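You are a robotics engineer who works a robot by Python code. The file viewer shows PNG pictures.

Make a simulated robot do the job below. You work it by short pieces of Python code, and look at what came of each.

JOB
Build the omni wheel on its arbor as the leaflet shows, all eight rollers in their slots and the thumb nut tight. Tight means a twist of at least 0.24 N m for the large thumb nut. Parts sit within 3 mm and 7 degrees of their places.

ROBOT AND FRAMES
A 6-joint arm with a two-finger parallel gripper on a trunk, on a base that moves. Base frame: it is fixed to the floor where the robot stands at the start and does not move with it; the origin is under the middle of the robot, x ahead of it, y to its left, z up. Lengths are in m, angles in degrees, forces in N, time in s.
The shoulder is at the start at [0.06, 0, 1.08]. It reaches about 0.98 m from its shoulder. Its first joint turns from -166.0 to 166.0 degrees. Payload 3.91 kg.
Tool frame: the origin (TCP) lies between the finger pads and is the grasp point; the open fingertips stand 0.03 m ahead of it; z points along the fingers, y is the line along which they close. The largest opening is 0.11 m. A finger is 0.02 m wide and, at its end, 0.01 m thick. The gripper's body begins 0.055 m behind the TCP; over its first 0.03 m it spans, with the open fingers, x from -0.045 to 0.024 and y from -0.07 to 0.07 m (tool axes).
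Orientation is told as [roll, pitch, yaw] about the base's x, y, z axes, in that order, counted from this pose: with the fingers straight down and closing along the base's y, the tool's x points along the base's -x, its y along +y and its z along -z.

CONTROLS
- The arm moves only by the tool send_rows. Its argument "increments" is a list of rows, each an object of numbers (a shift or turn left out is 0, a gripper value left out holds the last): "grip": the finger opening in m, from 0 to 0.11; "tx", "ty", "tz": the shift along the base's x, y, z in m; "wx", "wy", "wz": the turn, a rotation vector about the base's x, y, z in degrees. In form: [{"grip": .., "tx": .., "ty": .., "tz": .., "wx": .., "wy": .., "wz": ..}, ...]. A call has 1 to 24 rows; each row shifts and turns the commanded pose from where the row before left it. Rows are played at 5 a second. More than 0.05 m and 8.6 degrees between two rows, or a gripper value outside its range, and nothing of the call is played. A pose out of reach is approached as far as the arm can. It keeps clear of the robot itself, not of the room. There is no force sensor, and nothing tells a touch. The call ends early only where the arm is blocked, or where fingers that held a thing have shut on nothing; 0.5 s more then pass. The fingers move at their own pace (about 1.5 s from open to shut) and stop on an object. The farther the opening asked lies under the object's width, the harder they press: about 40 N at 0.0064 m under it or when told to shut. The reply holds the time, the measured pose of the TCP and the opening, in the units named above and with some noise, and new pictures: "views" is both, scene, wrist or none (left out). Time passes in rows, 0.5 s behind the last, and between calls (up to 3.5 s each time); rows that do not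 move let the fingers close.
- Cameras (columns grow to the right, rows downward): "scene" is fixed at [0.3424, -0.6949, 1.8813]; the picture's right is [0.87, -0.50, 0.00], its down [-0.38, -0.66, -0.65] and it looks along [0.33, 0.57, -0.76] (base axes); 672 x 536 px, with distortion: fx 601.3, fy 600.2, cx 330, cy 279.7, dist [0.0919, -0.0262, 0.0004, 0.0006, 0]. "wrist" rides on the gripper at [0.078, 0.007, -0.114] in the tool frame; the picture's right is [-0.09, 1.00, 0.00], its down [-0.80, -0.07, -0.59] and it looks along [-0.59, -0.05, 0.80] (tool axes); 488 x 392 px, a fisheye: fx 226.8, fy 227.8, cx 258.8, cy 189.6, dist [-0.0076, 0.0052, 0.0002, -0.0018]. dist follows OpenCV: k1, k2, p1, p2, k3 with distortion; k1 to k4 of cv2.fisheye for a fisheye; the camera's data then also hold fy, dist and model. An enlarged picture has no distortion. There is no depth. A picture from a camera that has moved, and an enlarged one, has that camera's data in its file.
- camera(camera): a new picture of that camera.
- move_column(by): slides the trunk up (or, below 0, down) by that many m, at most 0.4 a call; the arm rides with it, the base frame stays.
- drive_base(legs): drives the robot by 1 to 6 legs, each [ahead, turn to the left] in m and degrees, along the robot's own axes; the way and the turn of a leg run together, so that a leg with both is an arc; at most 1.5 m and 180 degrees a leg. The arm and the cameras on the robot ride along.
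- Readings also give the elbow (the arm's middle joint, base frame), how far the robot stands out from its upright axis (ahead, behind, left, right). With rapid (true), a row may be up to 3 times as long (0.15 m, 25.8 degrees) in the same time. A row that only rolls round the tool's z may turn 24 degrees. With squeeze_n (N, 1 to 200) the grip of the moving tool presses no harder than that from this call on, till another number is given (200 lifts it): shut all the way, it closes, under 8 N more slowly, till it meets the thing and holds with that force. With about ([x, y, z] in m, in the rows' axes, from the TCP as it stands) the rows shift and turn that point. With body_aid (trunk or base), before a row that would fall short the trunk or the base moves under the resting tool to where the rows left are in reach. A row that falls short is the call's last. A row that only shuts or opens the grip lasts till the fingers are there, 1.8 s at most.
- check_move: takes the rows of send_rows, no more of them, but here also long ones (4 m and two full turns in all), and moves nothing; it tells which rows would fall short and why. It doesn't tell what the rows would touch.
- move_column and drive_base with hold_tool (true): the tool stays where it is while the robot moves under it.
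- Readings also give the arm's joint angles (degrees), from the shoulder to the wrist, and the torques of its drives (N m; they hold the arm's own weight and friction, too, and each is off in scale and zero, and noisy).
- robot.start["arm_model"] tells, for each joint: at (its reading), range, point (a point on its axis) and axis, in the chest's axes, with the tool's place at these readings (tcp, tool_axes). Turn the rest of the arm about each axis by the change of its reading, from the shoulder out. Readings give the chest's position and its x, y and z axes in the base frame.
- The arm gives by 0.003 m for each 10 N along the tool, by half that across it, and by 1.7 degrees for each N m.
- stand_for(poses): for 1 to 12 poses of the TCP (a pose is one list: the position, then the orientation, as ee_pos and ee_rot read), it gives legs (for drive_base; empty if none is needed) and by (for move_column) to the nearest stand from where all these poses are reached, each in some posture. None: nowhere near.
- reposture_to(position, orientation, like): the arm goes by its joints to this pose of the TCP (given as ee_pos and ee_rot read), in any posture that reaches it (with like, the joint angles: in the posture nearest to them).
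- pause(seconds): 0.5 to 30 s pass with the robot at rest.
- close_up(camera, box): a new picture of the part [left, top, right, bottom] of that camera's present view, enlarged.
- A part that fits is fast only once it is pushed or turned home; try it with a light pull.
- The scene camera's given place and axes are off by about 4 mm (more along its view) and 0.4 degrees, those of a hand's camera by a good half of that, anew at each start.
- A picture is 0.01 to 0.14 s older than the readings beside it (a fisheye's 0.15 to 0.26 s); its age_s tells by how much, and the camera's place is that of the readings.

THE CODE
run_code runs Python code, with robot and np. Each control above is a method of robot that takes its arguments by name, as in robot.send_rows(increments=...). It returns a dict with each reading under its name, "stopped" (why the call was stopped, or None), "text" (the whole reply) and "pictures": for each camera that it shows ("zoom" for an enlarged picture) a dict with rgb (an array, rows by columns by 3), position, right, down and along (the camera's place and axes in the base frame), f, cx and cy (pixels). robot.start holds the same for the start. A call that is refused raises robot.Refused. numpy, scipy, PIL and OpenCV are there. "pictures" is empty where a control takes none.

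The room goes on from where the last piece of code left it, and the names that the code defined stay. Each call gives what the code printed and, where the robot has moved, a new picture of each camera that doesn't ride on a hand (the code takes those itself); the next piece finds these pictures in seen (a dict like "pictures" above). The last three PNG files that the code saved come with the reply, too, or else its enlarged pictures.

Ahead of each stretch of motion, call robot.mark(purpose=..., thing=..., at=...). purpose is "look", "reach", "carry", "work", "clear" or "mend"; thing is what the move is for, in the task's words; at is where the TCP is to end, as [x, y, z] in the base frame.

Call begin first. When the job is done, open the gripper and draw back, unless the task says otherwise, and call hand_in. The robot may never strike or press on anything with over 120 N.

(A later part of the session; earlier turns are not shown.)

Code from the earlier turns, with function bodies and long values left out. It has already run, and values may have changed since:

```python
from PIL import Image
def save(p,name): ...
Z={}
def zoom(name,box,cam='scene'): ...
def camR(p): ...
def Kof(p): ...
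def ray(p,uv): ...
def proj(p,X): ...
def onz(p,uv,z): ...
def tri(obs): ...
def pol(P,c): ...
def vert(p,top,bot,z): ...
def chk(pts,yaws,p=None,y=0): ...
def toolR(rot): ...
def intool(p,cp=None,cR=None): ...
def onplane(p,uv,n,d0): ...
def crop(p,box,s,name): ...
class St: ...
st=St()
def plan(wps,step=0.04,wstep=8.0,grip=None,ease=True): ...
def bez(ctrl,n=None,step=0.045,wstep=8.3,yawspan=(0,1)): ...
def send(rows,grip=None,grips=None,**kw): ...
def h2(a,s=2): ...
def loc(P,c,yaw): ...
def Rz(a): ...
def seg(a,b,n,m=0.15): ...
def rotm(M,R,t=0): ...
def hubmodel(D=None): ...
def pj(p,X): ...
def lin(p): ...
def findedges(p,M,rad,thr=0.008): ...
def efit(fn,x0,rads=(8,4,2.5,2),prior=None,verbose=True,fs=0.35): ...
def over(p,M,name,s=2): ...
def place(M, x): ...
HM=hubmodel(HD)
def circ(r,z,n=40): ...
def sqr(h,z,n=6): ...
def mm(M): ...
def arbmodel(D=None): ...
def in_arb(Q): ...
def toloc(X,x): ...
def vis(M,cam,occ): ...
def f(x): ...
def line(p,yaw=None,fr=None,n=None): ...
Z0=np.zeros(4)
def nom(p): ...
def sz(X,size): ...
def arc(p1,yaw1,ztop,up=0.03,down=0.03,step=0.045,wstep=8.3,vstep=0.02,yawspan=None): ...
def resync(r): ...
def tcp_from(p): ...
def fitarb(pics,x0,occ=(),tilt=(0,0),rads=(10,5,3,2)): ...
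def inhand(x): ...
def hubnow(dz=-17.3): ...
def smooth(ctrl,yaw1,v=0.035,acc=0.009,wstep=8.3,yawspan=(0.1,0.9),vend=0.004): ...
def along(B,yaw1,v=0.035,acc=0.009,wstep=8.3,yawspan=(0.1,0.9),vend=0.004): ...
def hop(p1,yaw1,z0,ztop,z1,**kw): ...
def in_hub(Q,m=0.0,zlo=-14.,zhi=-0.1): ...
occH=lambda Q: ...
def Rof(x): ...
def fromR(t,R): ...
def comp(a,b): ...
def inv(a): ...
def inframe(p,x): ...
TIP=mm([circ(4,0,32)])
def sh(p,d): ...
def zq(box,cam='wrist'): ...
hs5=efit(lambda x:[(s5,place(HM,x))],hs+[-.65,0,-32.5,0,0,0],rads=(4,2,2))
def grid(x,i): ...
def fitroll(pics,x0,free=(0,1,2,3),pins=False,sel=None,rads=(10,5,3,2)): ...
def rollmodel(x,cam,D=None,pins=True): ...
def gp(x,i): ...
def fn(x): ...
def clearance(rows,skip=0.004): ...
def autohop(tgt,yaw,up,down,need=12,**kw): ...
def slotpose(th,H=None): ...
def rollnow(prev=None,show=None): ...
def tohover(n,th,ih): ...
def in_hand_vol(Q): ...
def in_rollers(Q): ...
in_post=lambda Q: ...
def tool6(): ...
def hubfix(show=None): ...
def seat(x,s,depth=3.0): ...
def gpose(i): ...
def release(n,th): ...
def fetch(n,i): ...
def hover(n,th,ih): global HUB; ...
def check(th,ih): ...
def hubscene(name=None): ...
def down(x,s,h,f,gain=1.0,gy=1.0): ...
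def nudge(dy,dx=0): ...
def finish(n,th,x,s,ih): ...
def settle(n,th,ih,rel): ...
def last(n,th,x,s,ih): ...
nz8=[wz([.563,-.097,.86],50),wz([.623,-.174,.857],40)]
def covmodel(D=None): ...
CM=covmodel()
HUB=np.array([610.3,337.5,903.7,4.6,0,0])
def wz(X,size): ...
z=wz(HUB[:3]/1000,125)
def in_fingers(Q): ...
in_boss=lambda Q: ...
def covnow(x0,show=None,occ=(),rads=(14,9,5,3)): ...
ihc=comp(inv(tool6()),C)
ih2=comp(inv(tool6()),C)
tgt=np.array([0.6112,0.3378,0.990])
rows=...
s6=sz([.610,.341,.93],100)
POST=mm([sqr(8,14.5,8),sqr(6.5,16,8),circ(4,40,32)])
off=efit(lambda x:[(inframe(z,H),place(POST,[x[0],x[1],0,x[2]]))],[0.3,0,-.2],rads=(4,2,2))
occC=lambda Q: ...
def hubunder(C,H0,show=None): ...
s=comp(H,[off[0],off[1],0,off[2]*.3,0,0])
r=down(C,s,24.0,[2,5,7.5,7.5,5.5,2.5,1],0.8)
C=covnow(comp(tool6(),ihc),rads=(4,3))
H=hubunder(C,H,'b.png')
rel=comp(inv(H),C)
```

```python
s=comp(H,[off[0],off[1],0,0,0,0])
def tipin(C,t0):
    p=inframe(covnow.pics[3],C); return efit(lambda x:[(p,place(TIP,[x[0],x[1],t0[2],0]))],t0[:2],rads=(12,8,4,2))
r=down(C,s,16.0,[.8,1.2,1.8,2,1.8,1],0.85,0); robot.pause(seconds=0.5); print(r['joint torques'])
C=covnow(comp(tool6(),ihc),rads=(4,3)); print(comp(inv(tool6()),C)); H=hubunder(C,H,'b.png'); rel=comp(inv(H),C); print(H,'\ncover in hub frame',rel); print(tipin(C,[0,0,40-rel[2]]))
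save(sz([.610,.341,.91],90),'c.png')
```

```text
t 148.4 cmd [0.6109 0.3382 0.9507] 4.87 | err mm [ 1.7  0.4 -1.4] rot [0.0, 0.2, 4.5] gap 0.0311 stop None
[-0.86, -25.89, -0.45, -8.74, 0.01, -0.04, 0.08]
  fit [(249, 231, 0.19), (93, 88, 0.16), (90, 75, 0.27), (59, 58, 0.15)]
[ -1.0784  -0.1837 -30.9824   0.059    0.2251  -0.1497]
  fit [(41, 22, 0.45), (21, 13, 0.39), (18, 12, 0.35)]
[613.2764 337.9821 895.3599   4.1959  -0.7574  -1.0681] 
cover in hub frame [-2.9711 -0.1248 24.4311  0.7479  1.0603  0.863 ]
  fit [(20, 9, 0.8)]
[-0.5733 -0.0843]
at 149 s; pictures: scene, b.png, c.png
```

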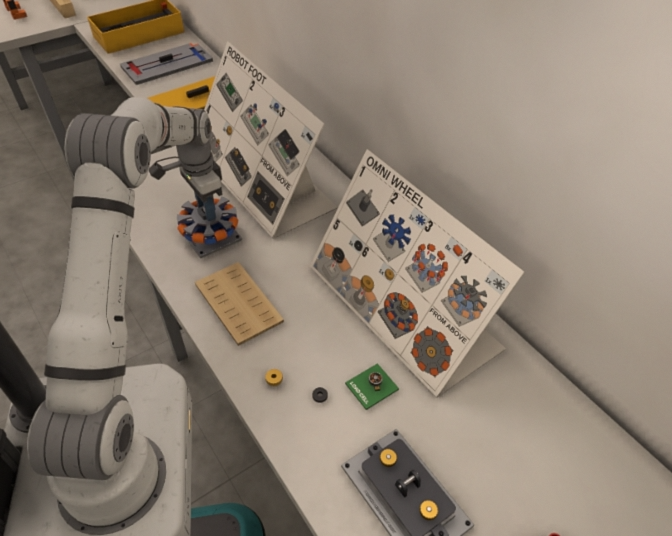

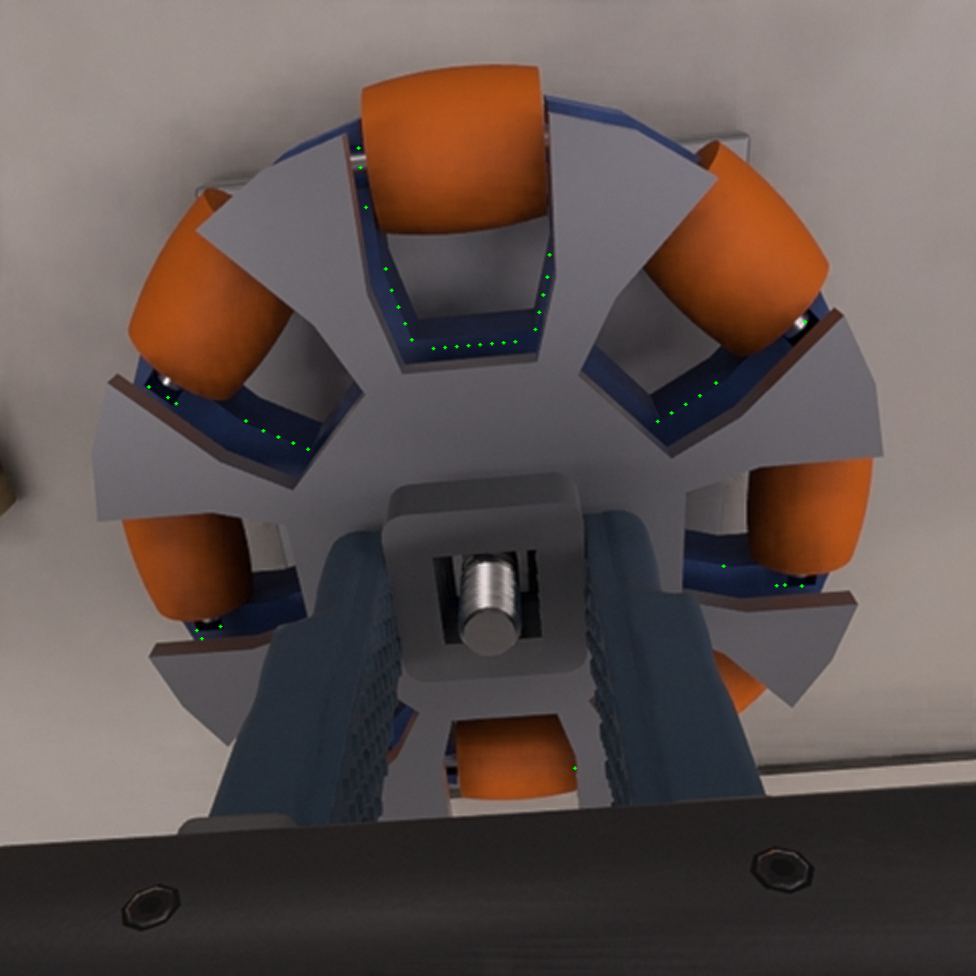

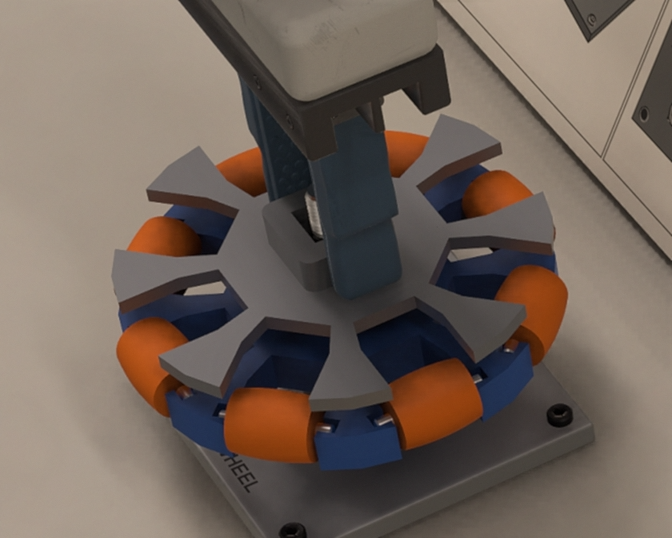

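```python
hubS=hs5+np.array([-0.6722,-0.0495,-0.1343,0.1109,-0.1156,-0.2993])
def covscene(h,name=None):
    s=sz([.610,.341,.91],90)
    x=efit(lambda x:[(s,place(CM,comp(hubS,x)))],[off[0],off[1],h,0,0,0],rads=(5,3,2,2),prior=lambda x:[(x[1]-off[1])*10]); print('scene: cover in hub frame',x)
    if name: over(s,place(CM,comp(hubS,x)),name)
    return x
rel=covscene(16,'a.png'); print(tipin(C,[0,0,40-rel[2]]))
```

```text
fit [(307, 282, 0.2)]
scene: cover in hub frame [ 0.7152 -0.2917 16.0729 -0.0051 -0.0714  0.0428]
  fit [(30, 23, 0.33)]
[-0.5243  0.2085]
at 149 s; pictures: a.png
```

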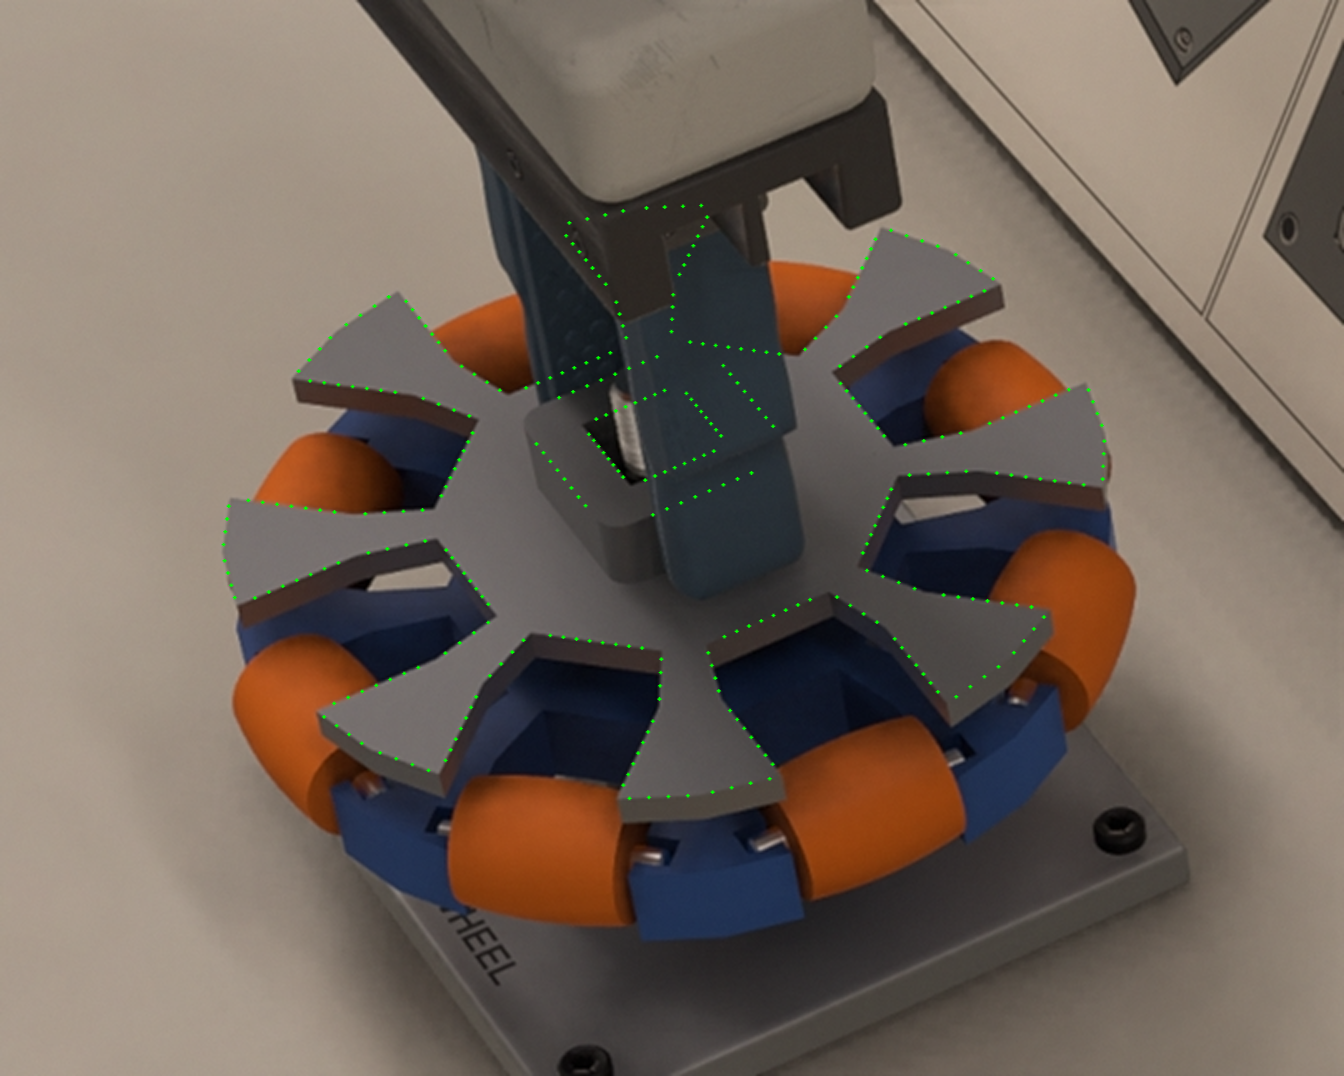

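```python
rows=[np.array(d)/1000 for d in [(-.5,.25,-.8,0),(-.2,.1,-1.3,0),(0,0,-1.8,0),(0,0,-2,0),(0,0,-2,0),(0,0,-1.9,0),(0,0,-1.2,0)]]+[Z0,Z0]
r=send(rows); print(r['joint torques'])
rel=covscene(5.5,'a.png'); C=covnow(comp(tool6(),ihc),'b.png',rads=(4,3)); print(comp(inv(tool6()),C)); print(tipin(C,[0,0,40-rel[2]]))
```

```text
t 151.0 cmd [0.6102 0.3386 0.9397] 4.87 | err mm [ 2.3 -0.6 -0.4] rot [0.0, 0.1, 4.5] gap 0.0311 stop None
[-0.4, -25.67, -0.2, -8.76, 0.06, 0.0, 0.05]
  fit [(294, 259, 0.2)]
scene: cover in hub frame [-0.0398 -0.2922  5.0311 -0.0194 -0.0617  0.0196]
  fit [(245, 236, 0.16), (91, 84, 0.17), (90, 77, 0.23), (58, 50, 0.27)]
[ -1.0789  -0.1721 -31.0095   0.0518   0.2067  -0.1035]
  fit [(30, 20, 0.43)]
[-0.2496  0.3198]
at 151 s; pictures: scene, a.png, b.png
```

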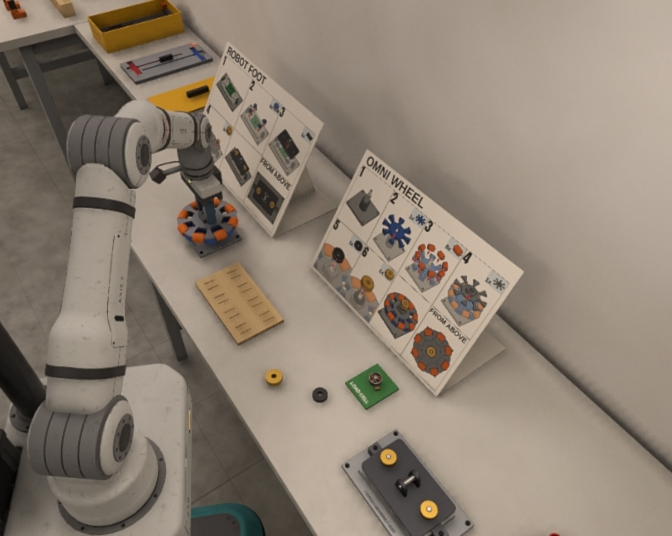

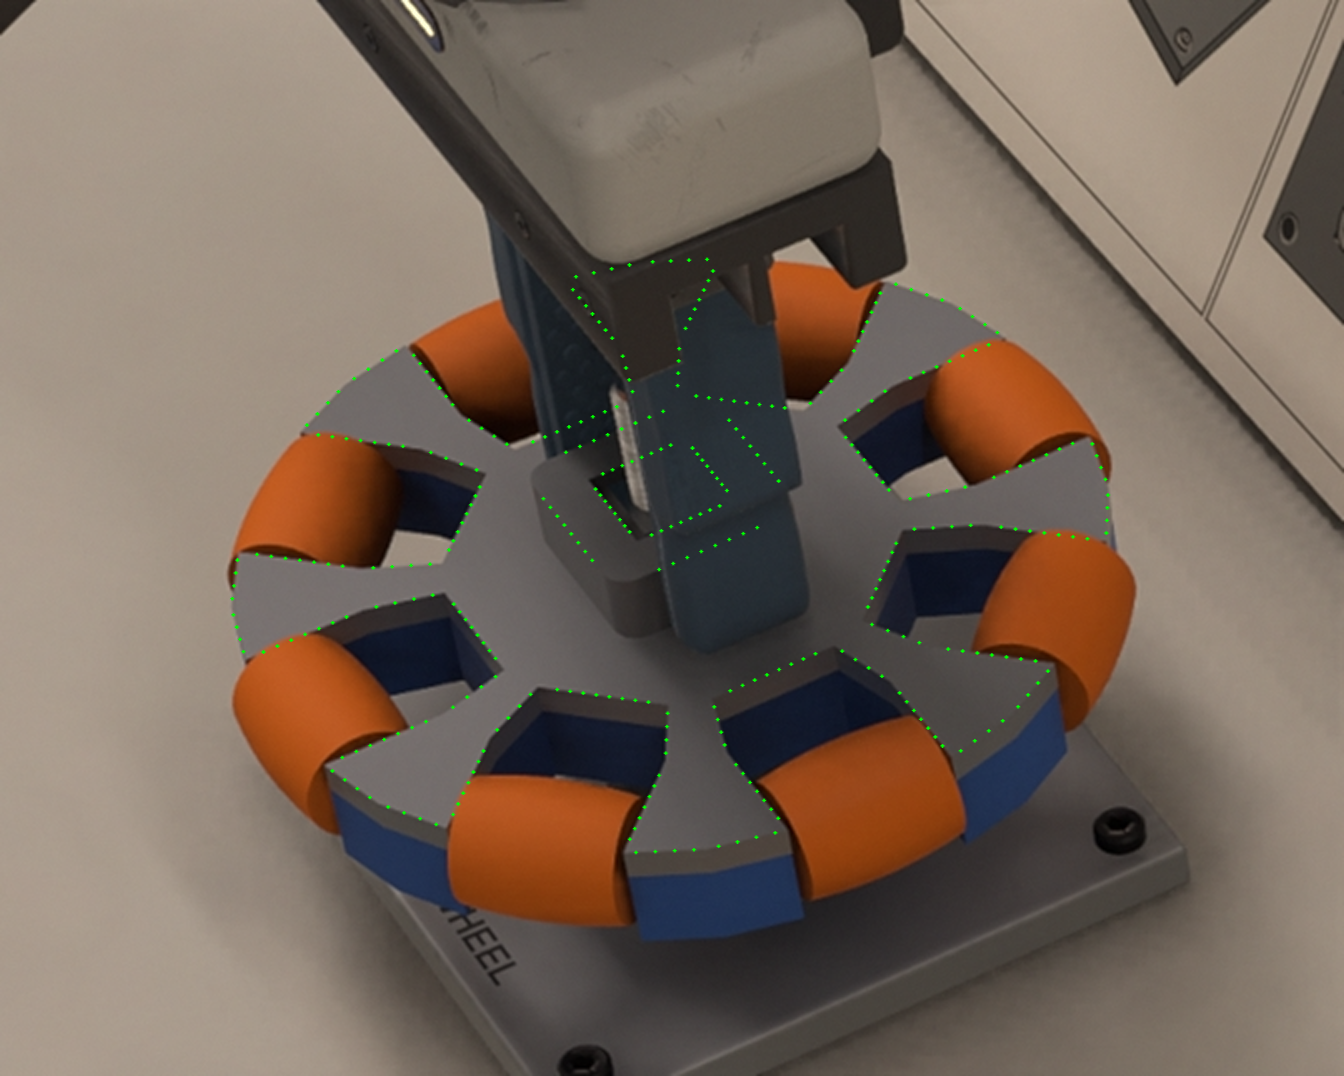

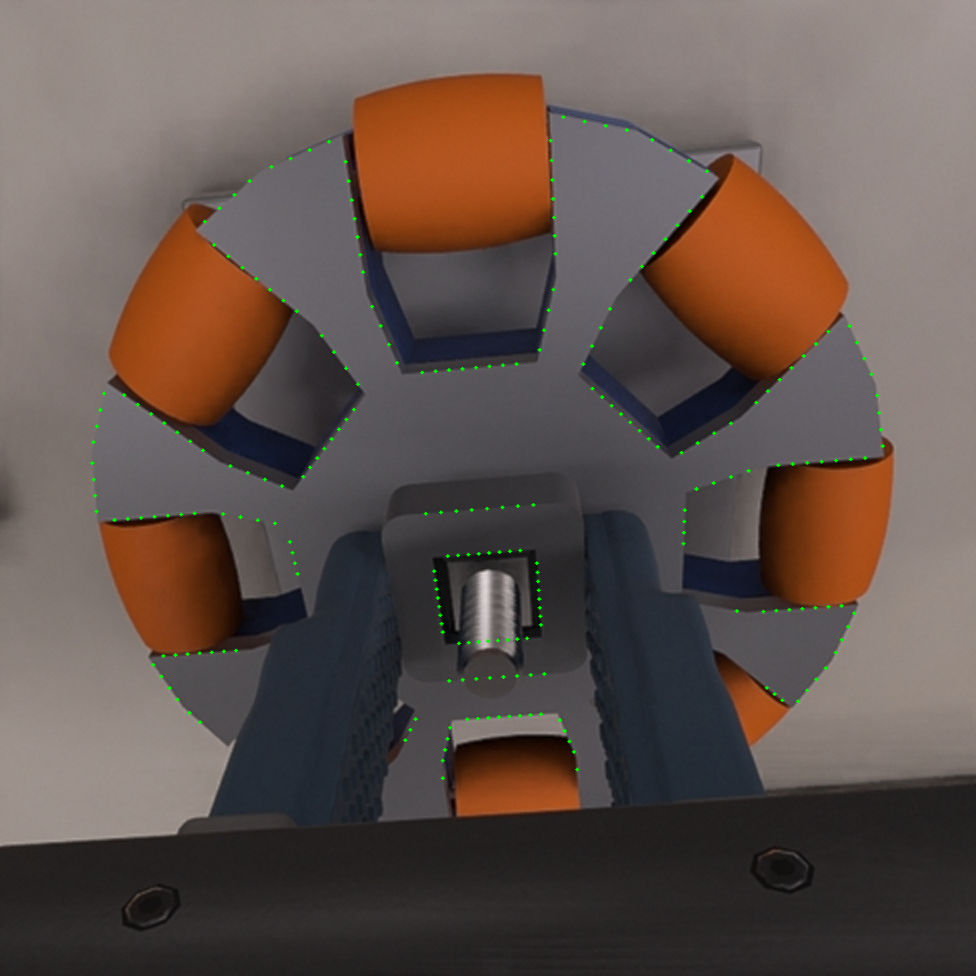

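```python
COV=np.array([609.3,338.3,908.7,4.9,0.2,-0.1])
sn=zq([250,350,345,426],'scene')
def ring(x,cam,ro,ri,h,n=48,low=True):
    c=toloc(np.array(cam),x); ph=np.arctan2(c[1],c[0]); B=circ(ro,-h,n); a=np.arctan2(B[:,1],B[:,0])
    return place(mm([circ(ro,0,n),circ(ri,0,24)]+([B[np.cos(a-ph)>0.45]] if low else [])),x)
def fs(x): return [x[0],x[1],855.3+x[4],0,0,.36]
for nm,uv,d in [('spacer',(494,311),(15,5.4,8)),('nut',(169,185),(17,5.3,14))]:
    c=onz(sn,[uv],(855.3+d[2])/1000)[0]*1000
    x=efit(lambda x:[(sn,ring(fs(x),sn['position'],*x[2:]))],[c[0],c[1],*d],rads=(4,2,2)); print(nm,x)
    Z[nm+'fit']=x
over(sn,np.vstack([ring(fs(Z[k+'fit']),sn['position'],*Z[k+'fit'][2:]) for k in('spacer','nut')]),'a.png')
Image.fromarray(np.hstack([nz8[0]['rgb'],nz8[1]['rgb']])).save('b.png')
zoom('l5',[312,232,400,302]);
```

```text
fit [(89, 78, 0.2)]
spacer [ 620.2671 -174.8728   14.5976    5.3854    8.427 ]
  fit [(88, 58, 0.3)]
nut [560.2323 -99.3479  16.2827   5.3062  15.487 ]
at 151 s; pictures: a.png, b.png, l5.png
```

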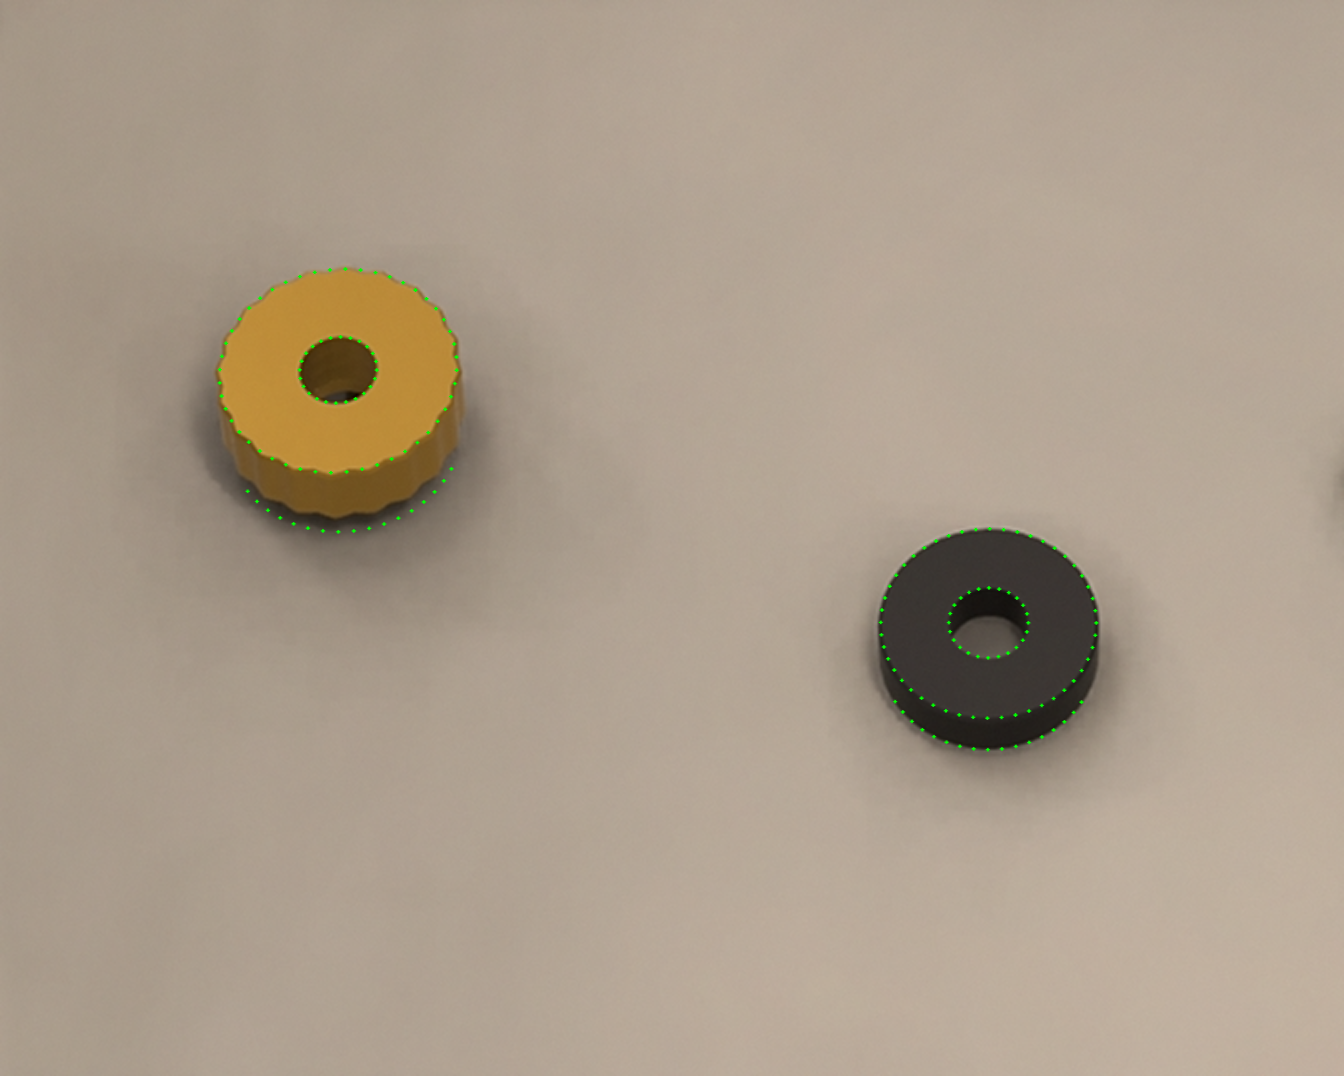

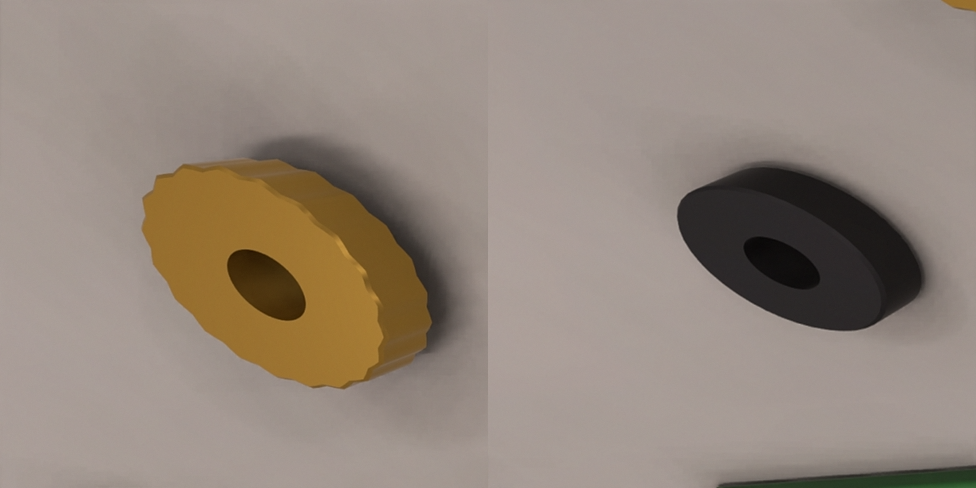

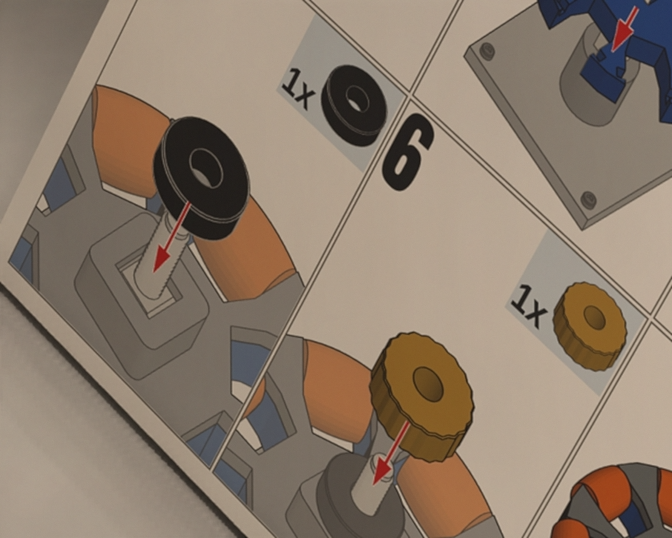

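```python
print(tri([(sn,h2((339,370))),(nz8[0],(266.5,285))]),tri([(sn,h2((989,623))),(nz8[1],(781.5-488,262.5))]))
robot.mark(purpose='clear',thing='grey cover',at=list(st.p+[0,0,.045]))
r=robot.send_rows(increments=[dict(grip=0.044)]); st.r=r; print(r['finger_gap'])
tgt=[0.6230,-0.1733,0.895]
robot.mark(purpose='reach',thing='black spacer',at=[0.623,-0.1733,0.8825])
rows=hop(tgt,4.9,0.978,1.04,0.92,v=0.047,acc=0.011)+[Z0]*3; print(len(rows),(np.cumsum(rows,0)+np.r_[st.p,st.yaw])[:7])
r=send(rows)
zs=wz([.623,-.1733,.858],80); zn=wz([.563,-.098,.862],70)
x=efit(lambda x:[(zs,ring([x[0],x[1],x[2],0,0,0],zs['position'],14.9,5.4,8,low=False))],[623,-173.3,858.7],rads=(20,12,6,3,2)); print(x); SP=x
over(zs,ring(list(x)+[0,0,0],zs['position'],14.9,5.4,8),'a.png'); crop(zn,(0,0,488,488),2,'b.png'); covscene(5,'c.png')
```

```text
(array([ 0.5626, -0.0962,  0.8653]), [array([ 3.3, -2. ]), array([-3. , -7.4])]) (array([ 0.6228, -0.1715,  0.8573]), [array([ 2.1, -2. ]), array([-2.3, -4.3])])
0.0442
21 [[0.6102 0.3386 0.9466 4.8725]
 [0.6102 0.3386 0.9635 4.8725]
 [0.6104 0.3331 0.9887 4.8731]
 [0.6112 0.2998 1.0038 4.8749]
 [0.6123 0.2563 1.0123 4.8771]
 [0.6134 0.2118 1.0168 4.8793]
 [0.6145 0.1671 1.0188 4.8815]]
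t 156.1 cmd [ 0.623  -0.1733  0.895 ] 4.9 | err mm [ 1.1  0.1 -0.2] rot [0.0, 0.2, 4.5] gap 0.0442 stop None
  fit [(62, 42, 0.22)]
[ 621.3464 -171.9601  857.378 ]
  fit [(98, 42, 0.76)]
scene: cover in hub frame [-0.2137 -0.287   5.3663 -0.1342  0.7389  1.2559]
at 156 s; pictures: scene, a.png, b.png, c.png
```

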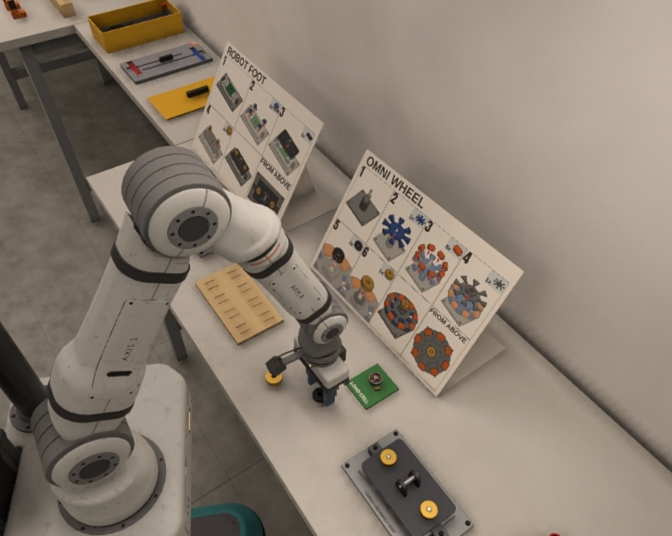

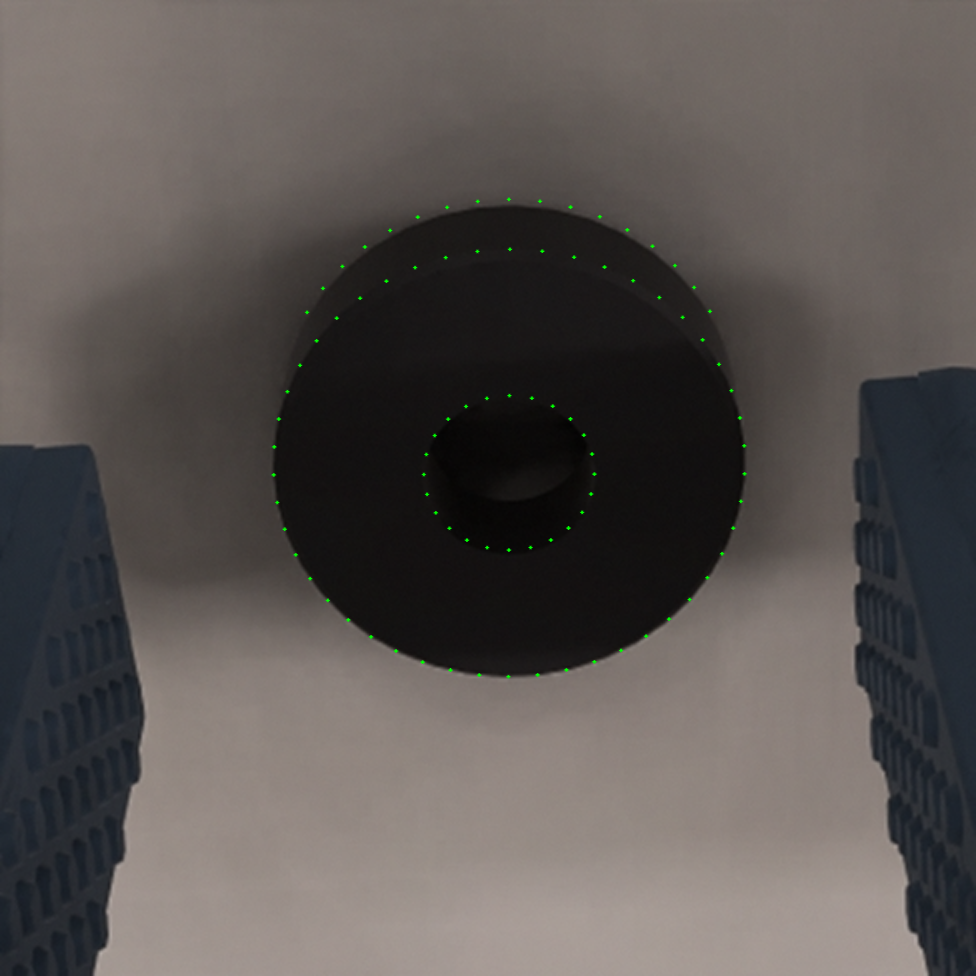

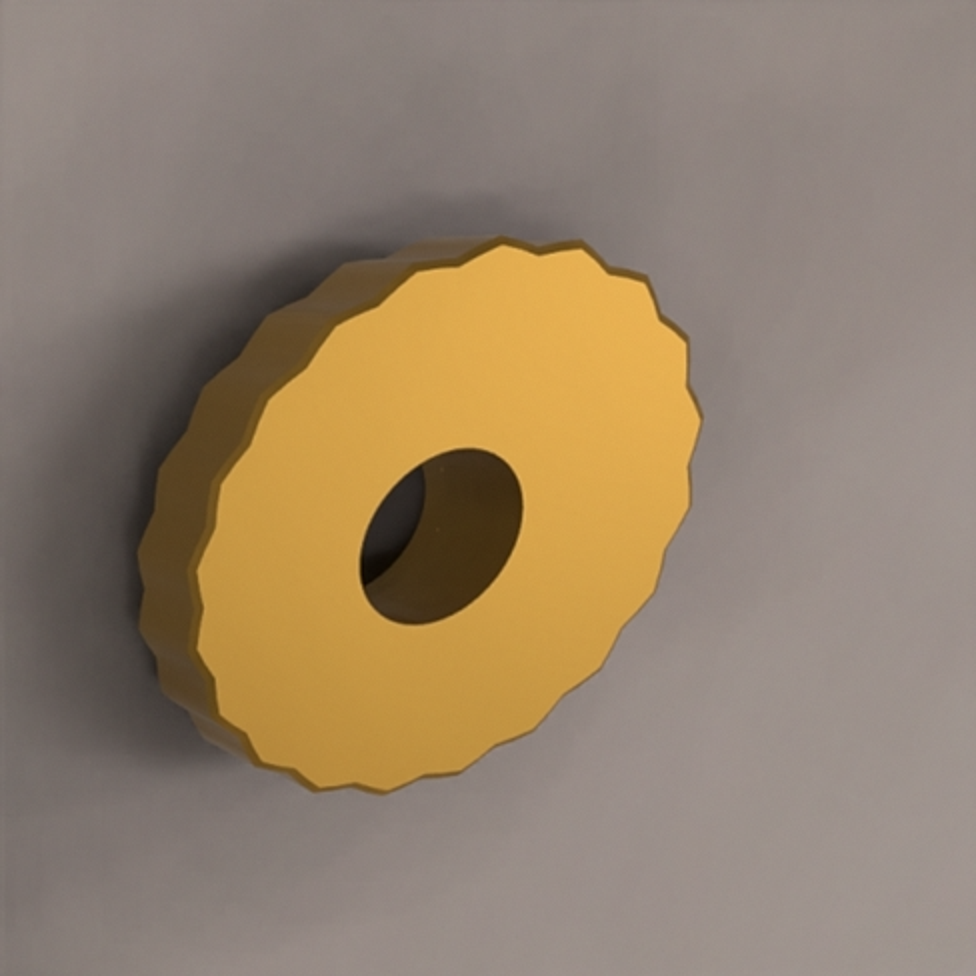

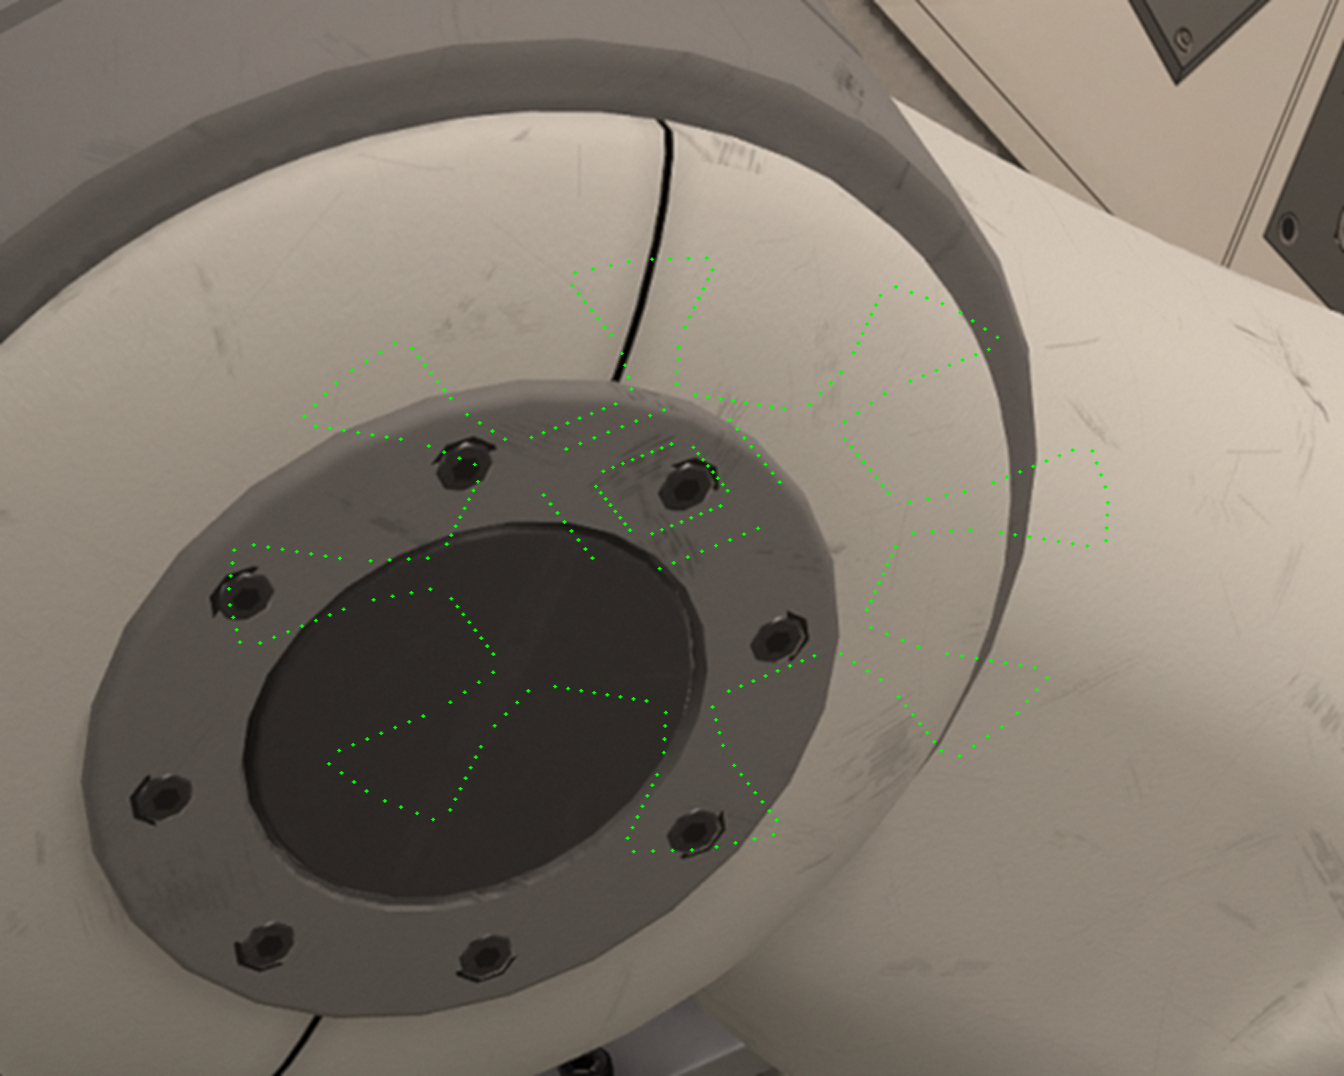

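```python
def spmodel(x,cam,cut=0.15):
    c=toloc(np.array(cam),x); ph=np.arctan2(c[1],c[0]); A=circ(15,-.45,72); B=circ(15,-7.55,72); k=np.cos(np.arctan2(A[:,1],A[:,0])-ph)
    return place(mm([A[k<-cut],B[k>cut+.2]]),x)
x=efit(lambda x:[(zs,spmodel(list(x)+[0,0,0],zs['position']))],SP,rads=(8,4,2)); print(x); SP=x
assert abs(SP[2]-857.8)<2.5
tgt=np.r_[SP[0],SP[1]+.1,(SP[2]+858)/2-8+31.8]/1000
rows=line(tgt,fr=[3,5,3.5,1.5])+[Z0]*5
r=send(rows,grips={5:0.0}); print(r['joint torques'])
def spnow(show=None,z0=-24):
    X=st.p+[0,0,z0/1000]; z=wz(X-Rz(st.yaw)@[.004,0,0],85); spnow.z=z
    x=efit(lambda x:[(z,spmodel(list(x)+[st.yaw,0,0],z['position'],.3))],X*1000,rads=(16,10,5,3,2)); x=np.r_[x,st.yaw,0,0]
    if show:
        zb=dict(z); zb['rgb']=np.clip((z['rgb']/255.)**0.6*290,0,255).astype(np.uint8); over(zb,np.vstack([spmodel(x,z['position'],.3),place(mm([circ(5.4,0,24)]),x)]),show)
    return x,comp(inv(tool6()),x)
x,ihs=spnow('a.png'); print(x,ihs)
```

```text
fit [(61, 61, 0.09)]
[ 621.9542 -171.934   856.6685]
t 158.5 cmd [ 0.622  -0.1718  0.8811] 4.9 | err mm [ 0.4 -0.2  0.2] rot [0.0, 0.2, 4.5] gap 0.0289 stop None
[-0.74, -16.38, -0.56, -4.63, -0.06, -0.04, 0.08]
  fit [(52, 51, 0.13)]
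[ 622.3667 -171.9248  856.7657    4.9       0.        0.    ] [  0.4033  -0.1257 -24.3686   0.       0.       0.    ]
at 159 s; pictures: scene, a.png
```

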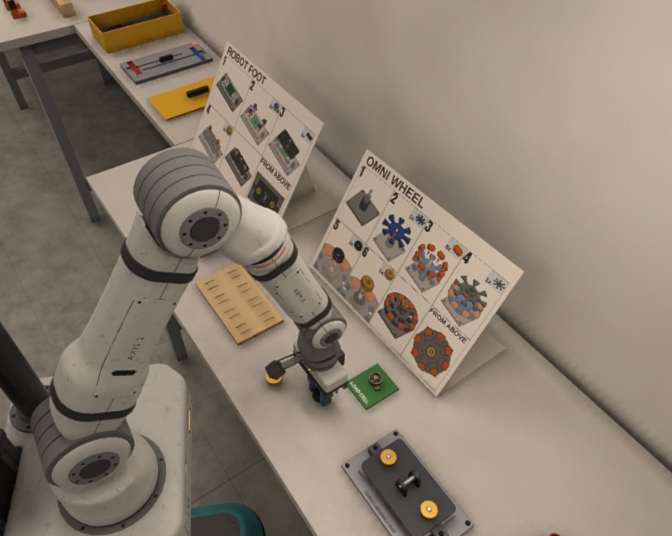

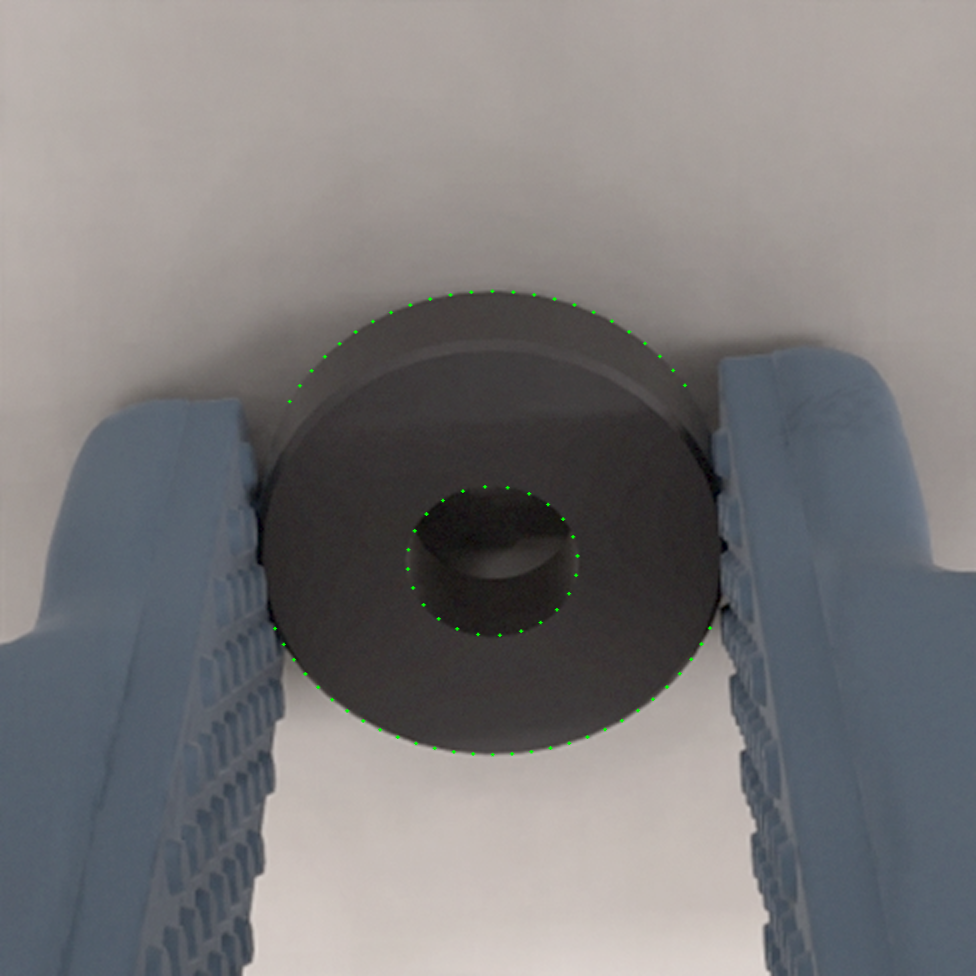

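```python
tgt=[0.6091,0.3385,0.980]
robot.mark(purpose='carry',thing='black spacer',at=[0.6091,0.3385,0.953])
rows=hop(tgt,4.9,0.895,1.02,0.985,v=0.04,acc=0.008)+[Z0]*3; print(len(rows),(np.cumsum(rows,0)+np.r_[st.p,st.yaw])[-10:-2])
r=send(rows); assert not r['stopped']
x,ihs=spnow('a.png'); print(x,ihs)
in_sp=lambda Q:(np.hypot(Q[...,0],Q[...,1])<16)&(Q[...,2]<.5)&(Q[...,2]>-8.5)
def covw(x,f,show=None,extra=()):
    return covnow(COV,show,occ=[(f,x),(in_rollers,comp(COV,[0,0,-5,0,0,0])),(lambda Q:(np.hypot(Q[...,0],Q[...,1])<6)&(Q[...,2]<36),COV)]+list(extra),rads=(8,5,3))
C=covw(x,in_sp,'b.png'); print(C,'\nspacer in cover frame',comp(inv(C),x))
s7=sz([.610,.341,.945],40); crop(s7,(0,0,672,538),2,'c.png'); relc=covscene(5)
```

```text
22 [[0.6126 0.2007 1.005  4.9   ]
 [0.6116 0.2402 1.0042 4.9   ]
 [0.6106 0.2772 1.0019 4.9   ]
 [0.6099 0.3064 0.9983 4.9   ]
 [0.6094 0.3274 0.9934 4.9   ]
 [0.6091 0.3384 0.9859 4.9   ]
 [0.6091 0.3385 0.98   4.9   ]
 [0.6091 0.3385 0.98   4.9   ]]
t 163.0 cmd [0.6091 0.3385 0.98  ] 4.9 | err mm [ 1.9 -0.3 -0.4] rot [0.0, 0.2, 4.5] gap 0.0289 stop None
  fit [(53, 48, 0.11)]
[609.5997 338.422  955.5626   4.9      0.       0.    ] [  0.4912  -0.1204 -24.4374   0.       0.       0.    ]
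  fit [(181, 178, 0.16), (91, 88, 0.17), (97, 91, 0.16), (42, 40, 0.28)]
[608.7186 338.4852 908.2253   5.0844   0.3251  -0.2843] 
spacer in cover frame [ 1.1298  0.1057 47.3319 -0.186  -0.2986  0.312 ]
  fit [(333, 306, 0.19)]
scene: cover in hub frame [-0.1111 -0.291   4.9994  0.0767  0.0576 -0.0106]
at 163 s; pictures: scene, a.png, b.png, c.png
```

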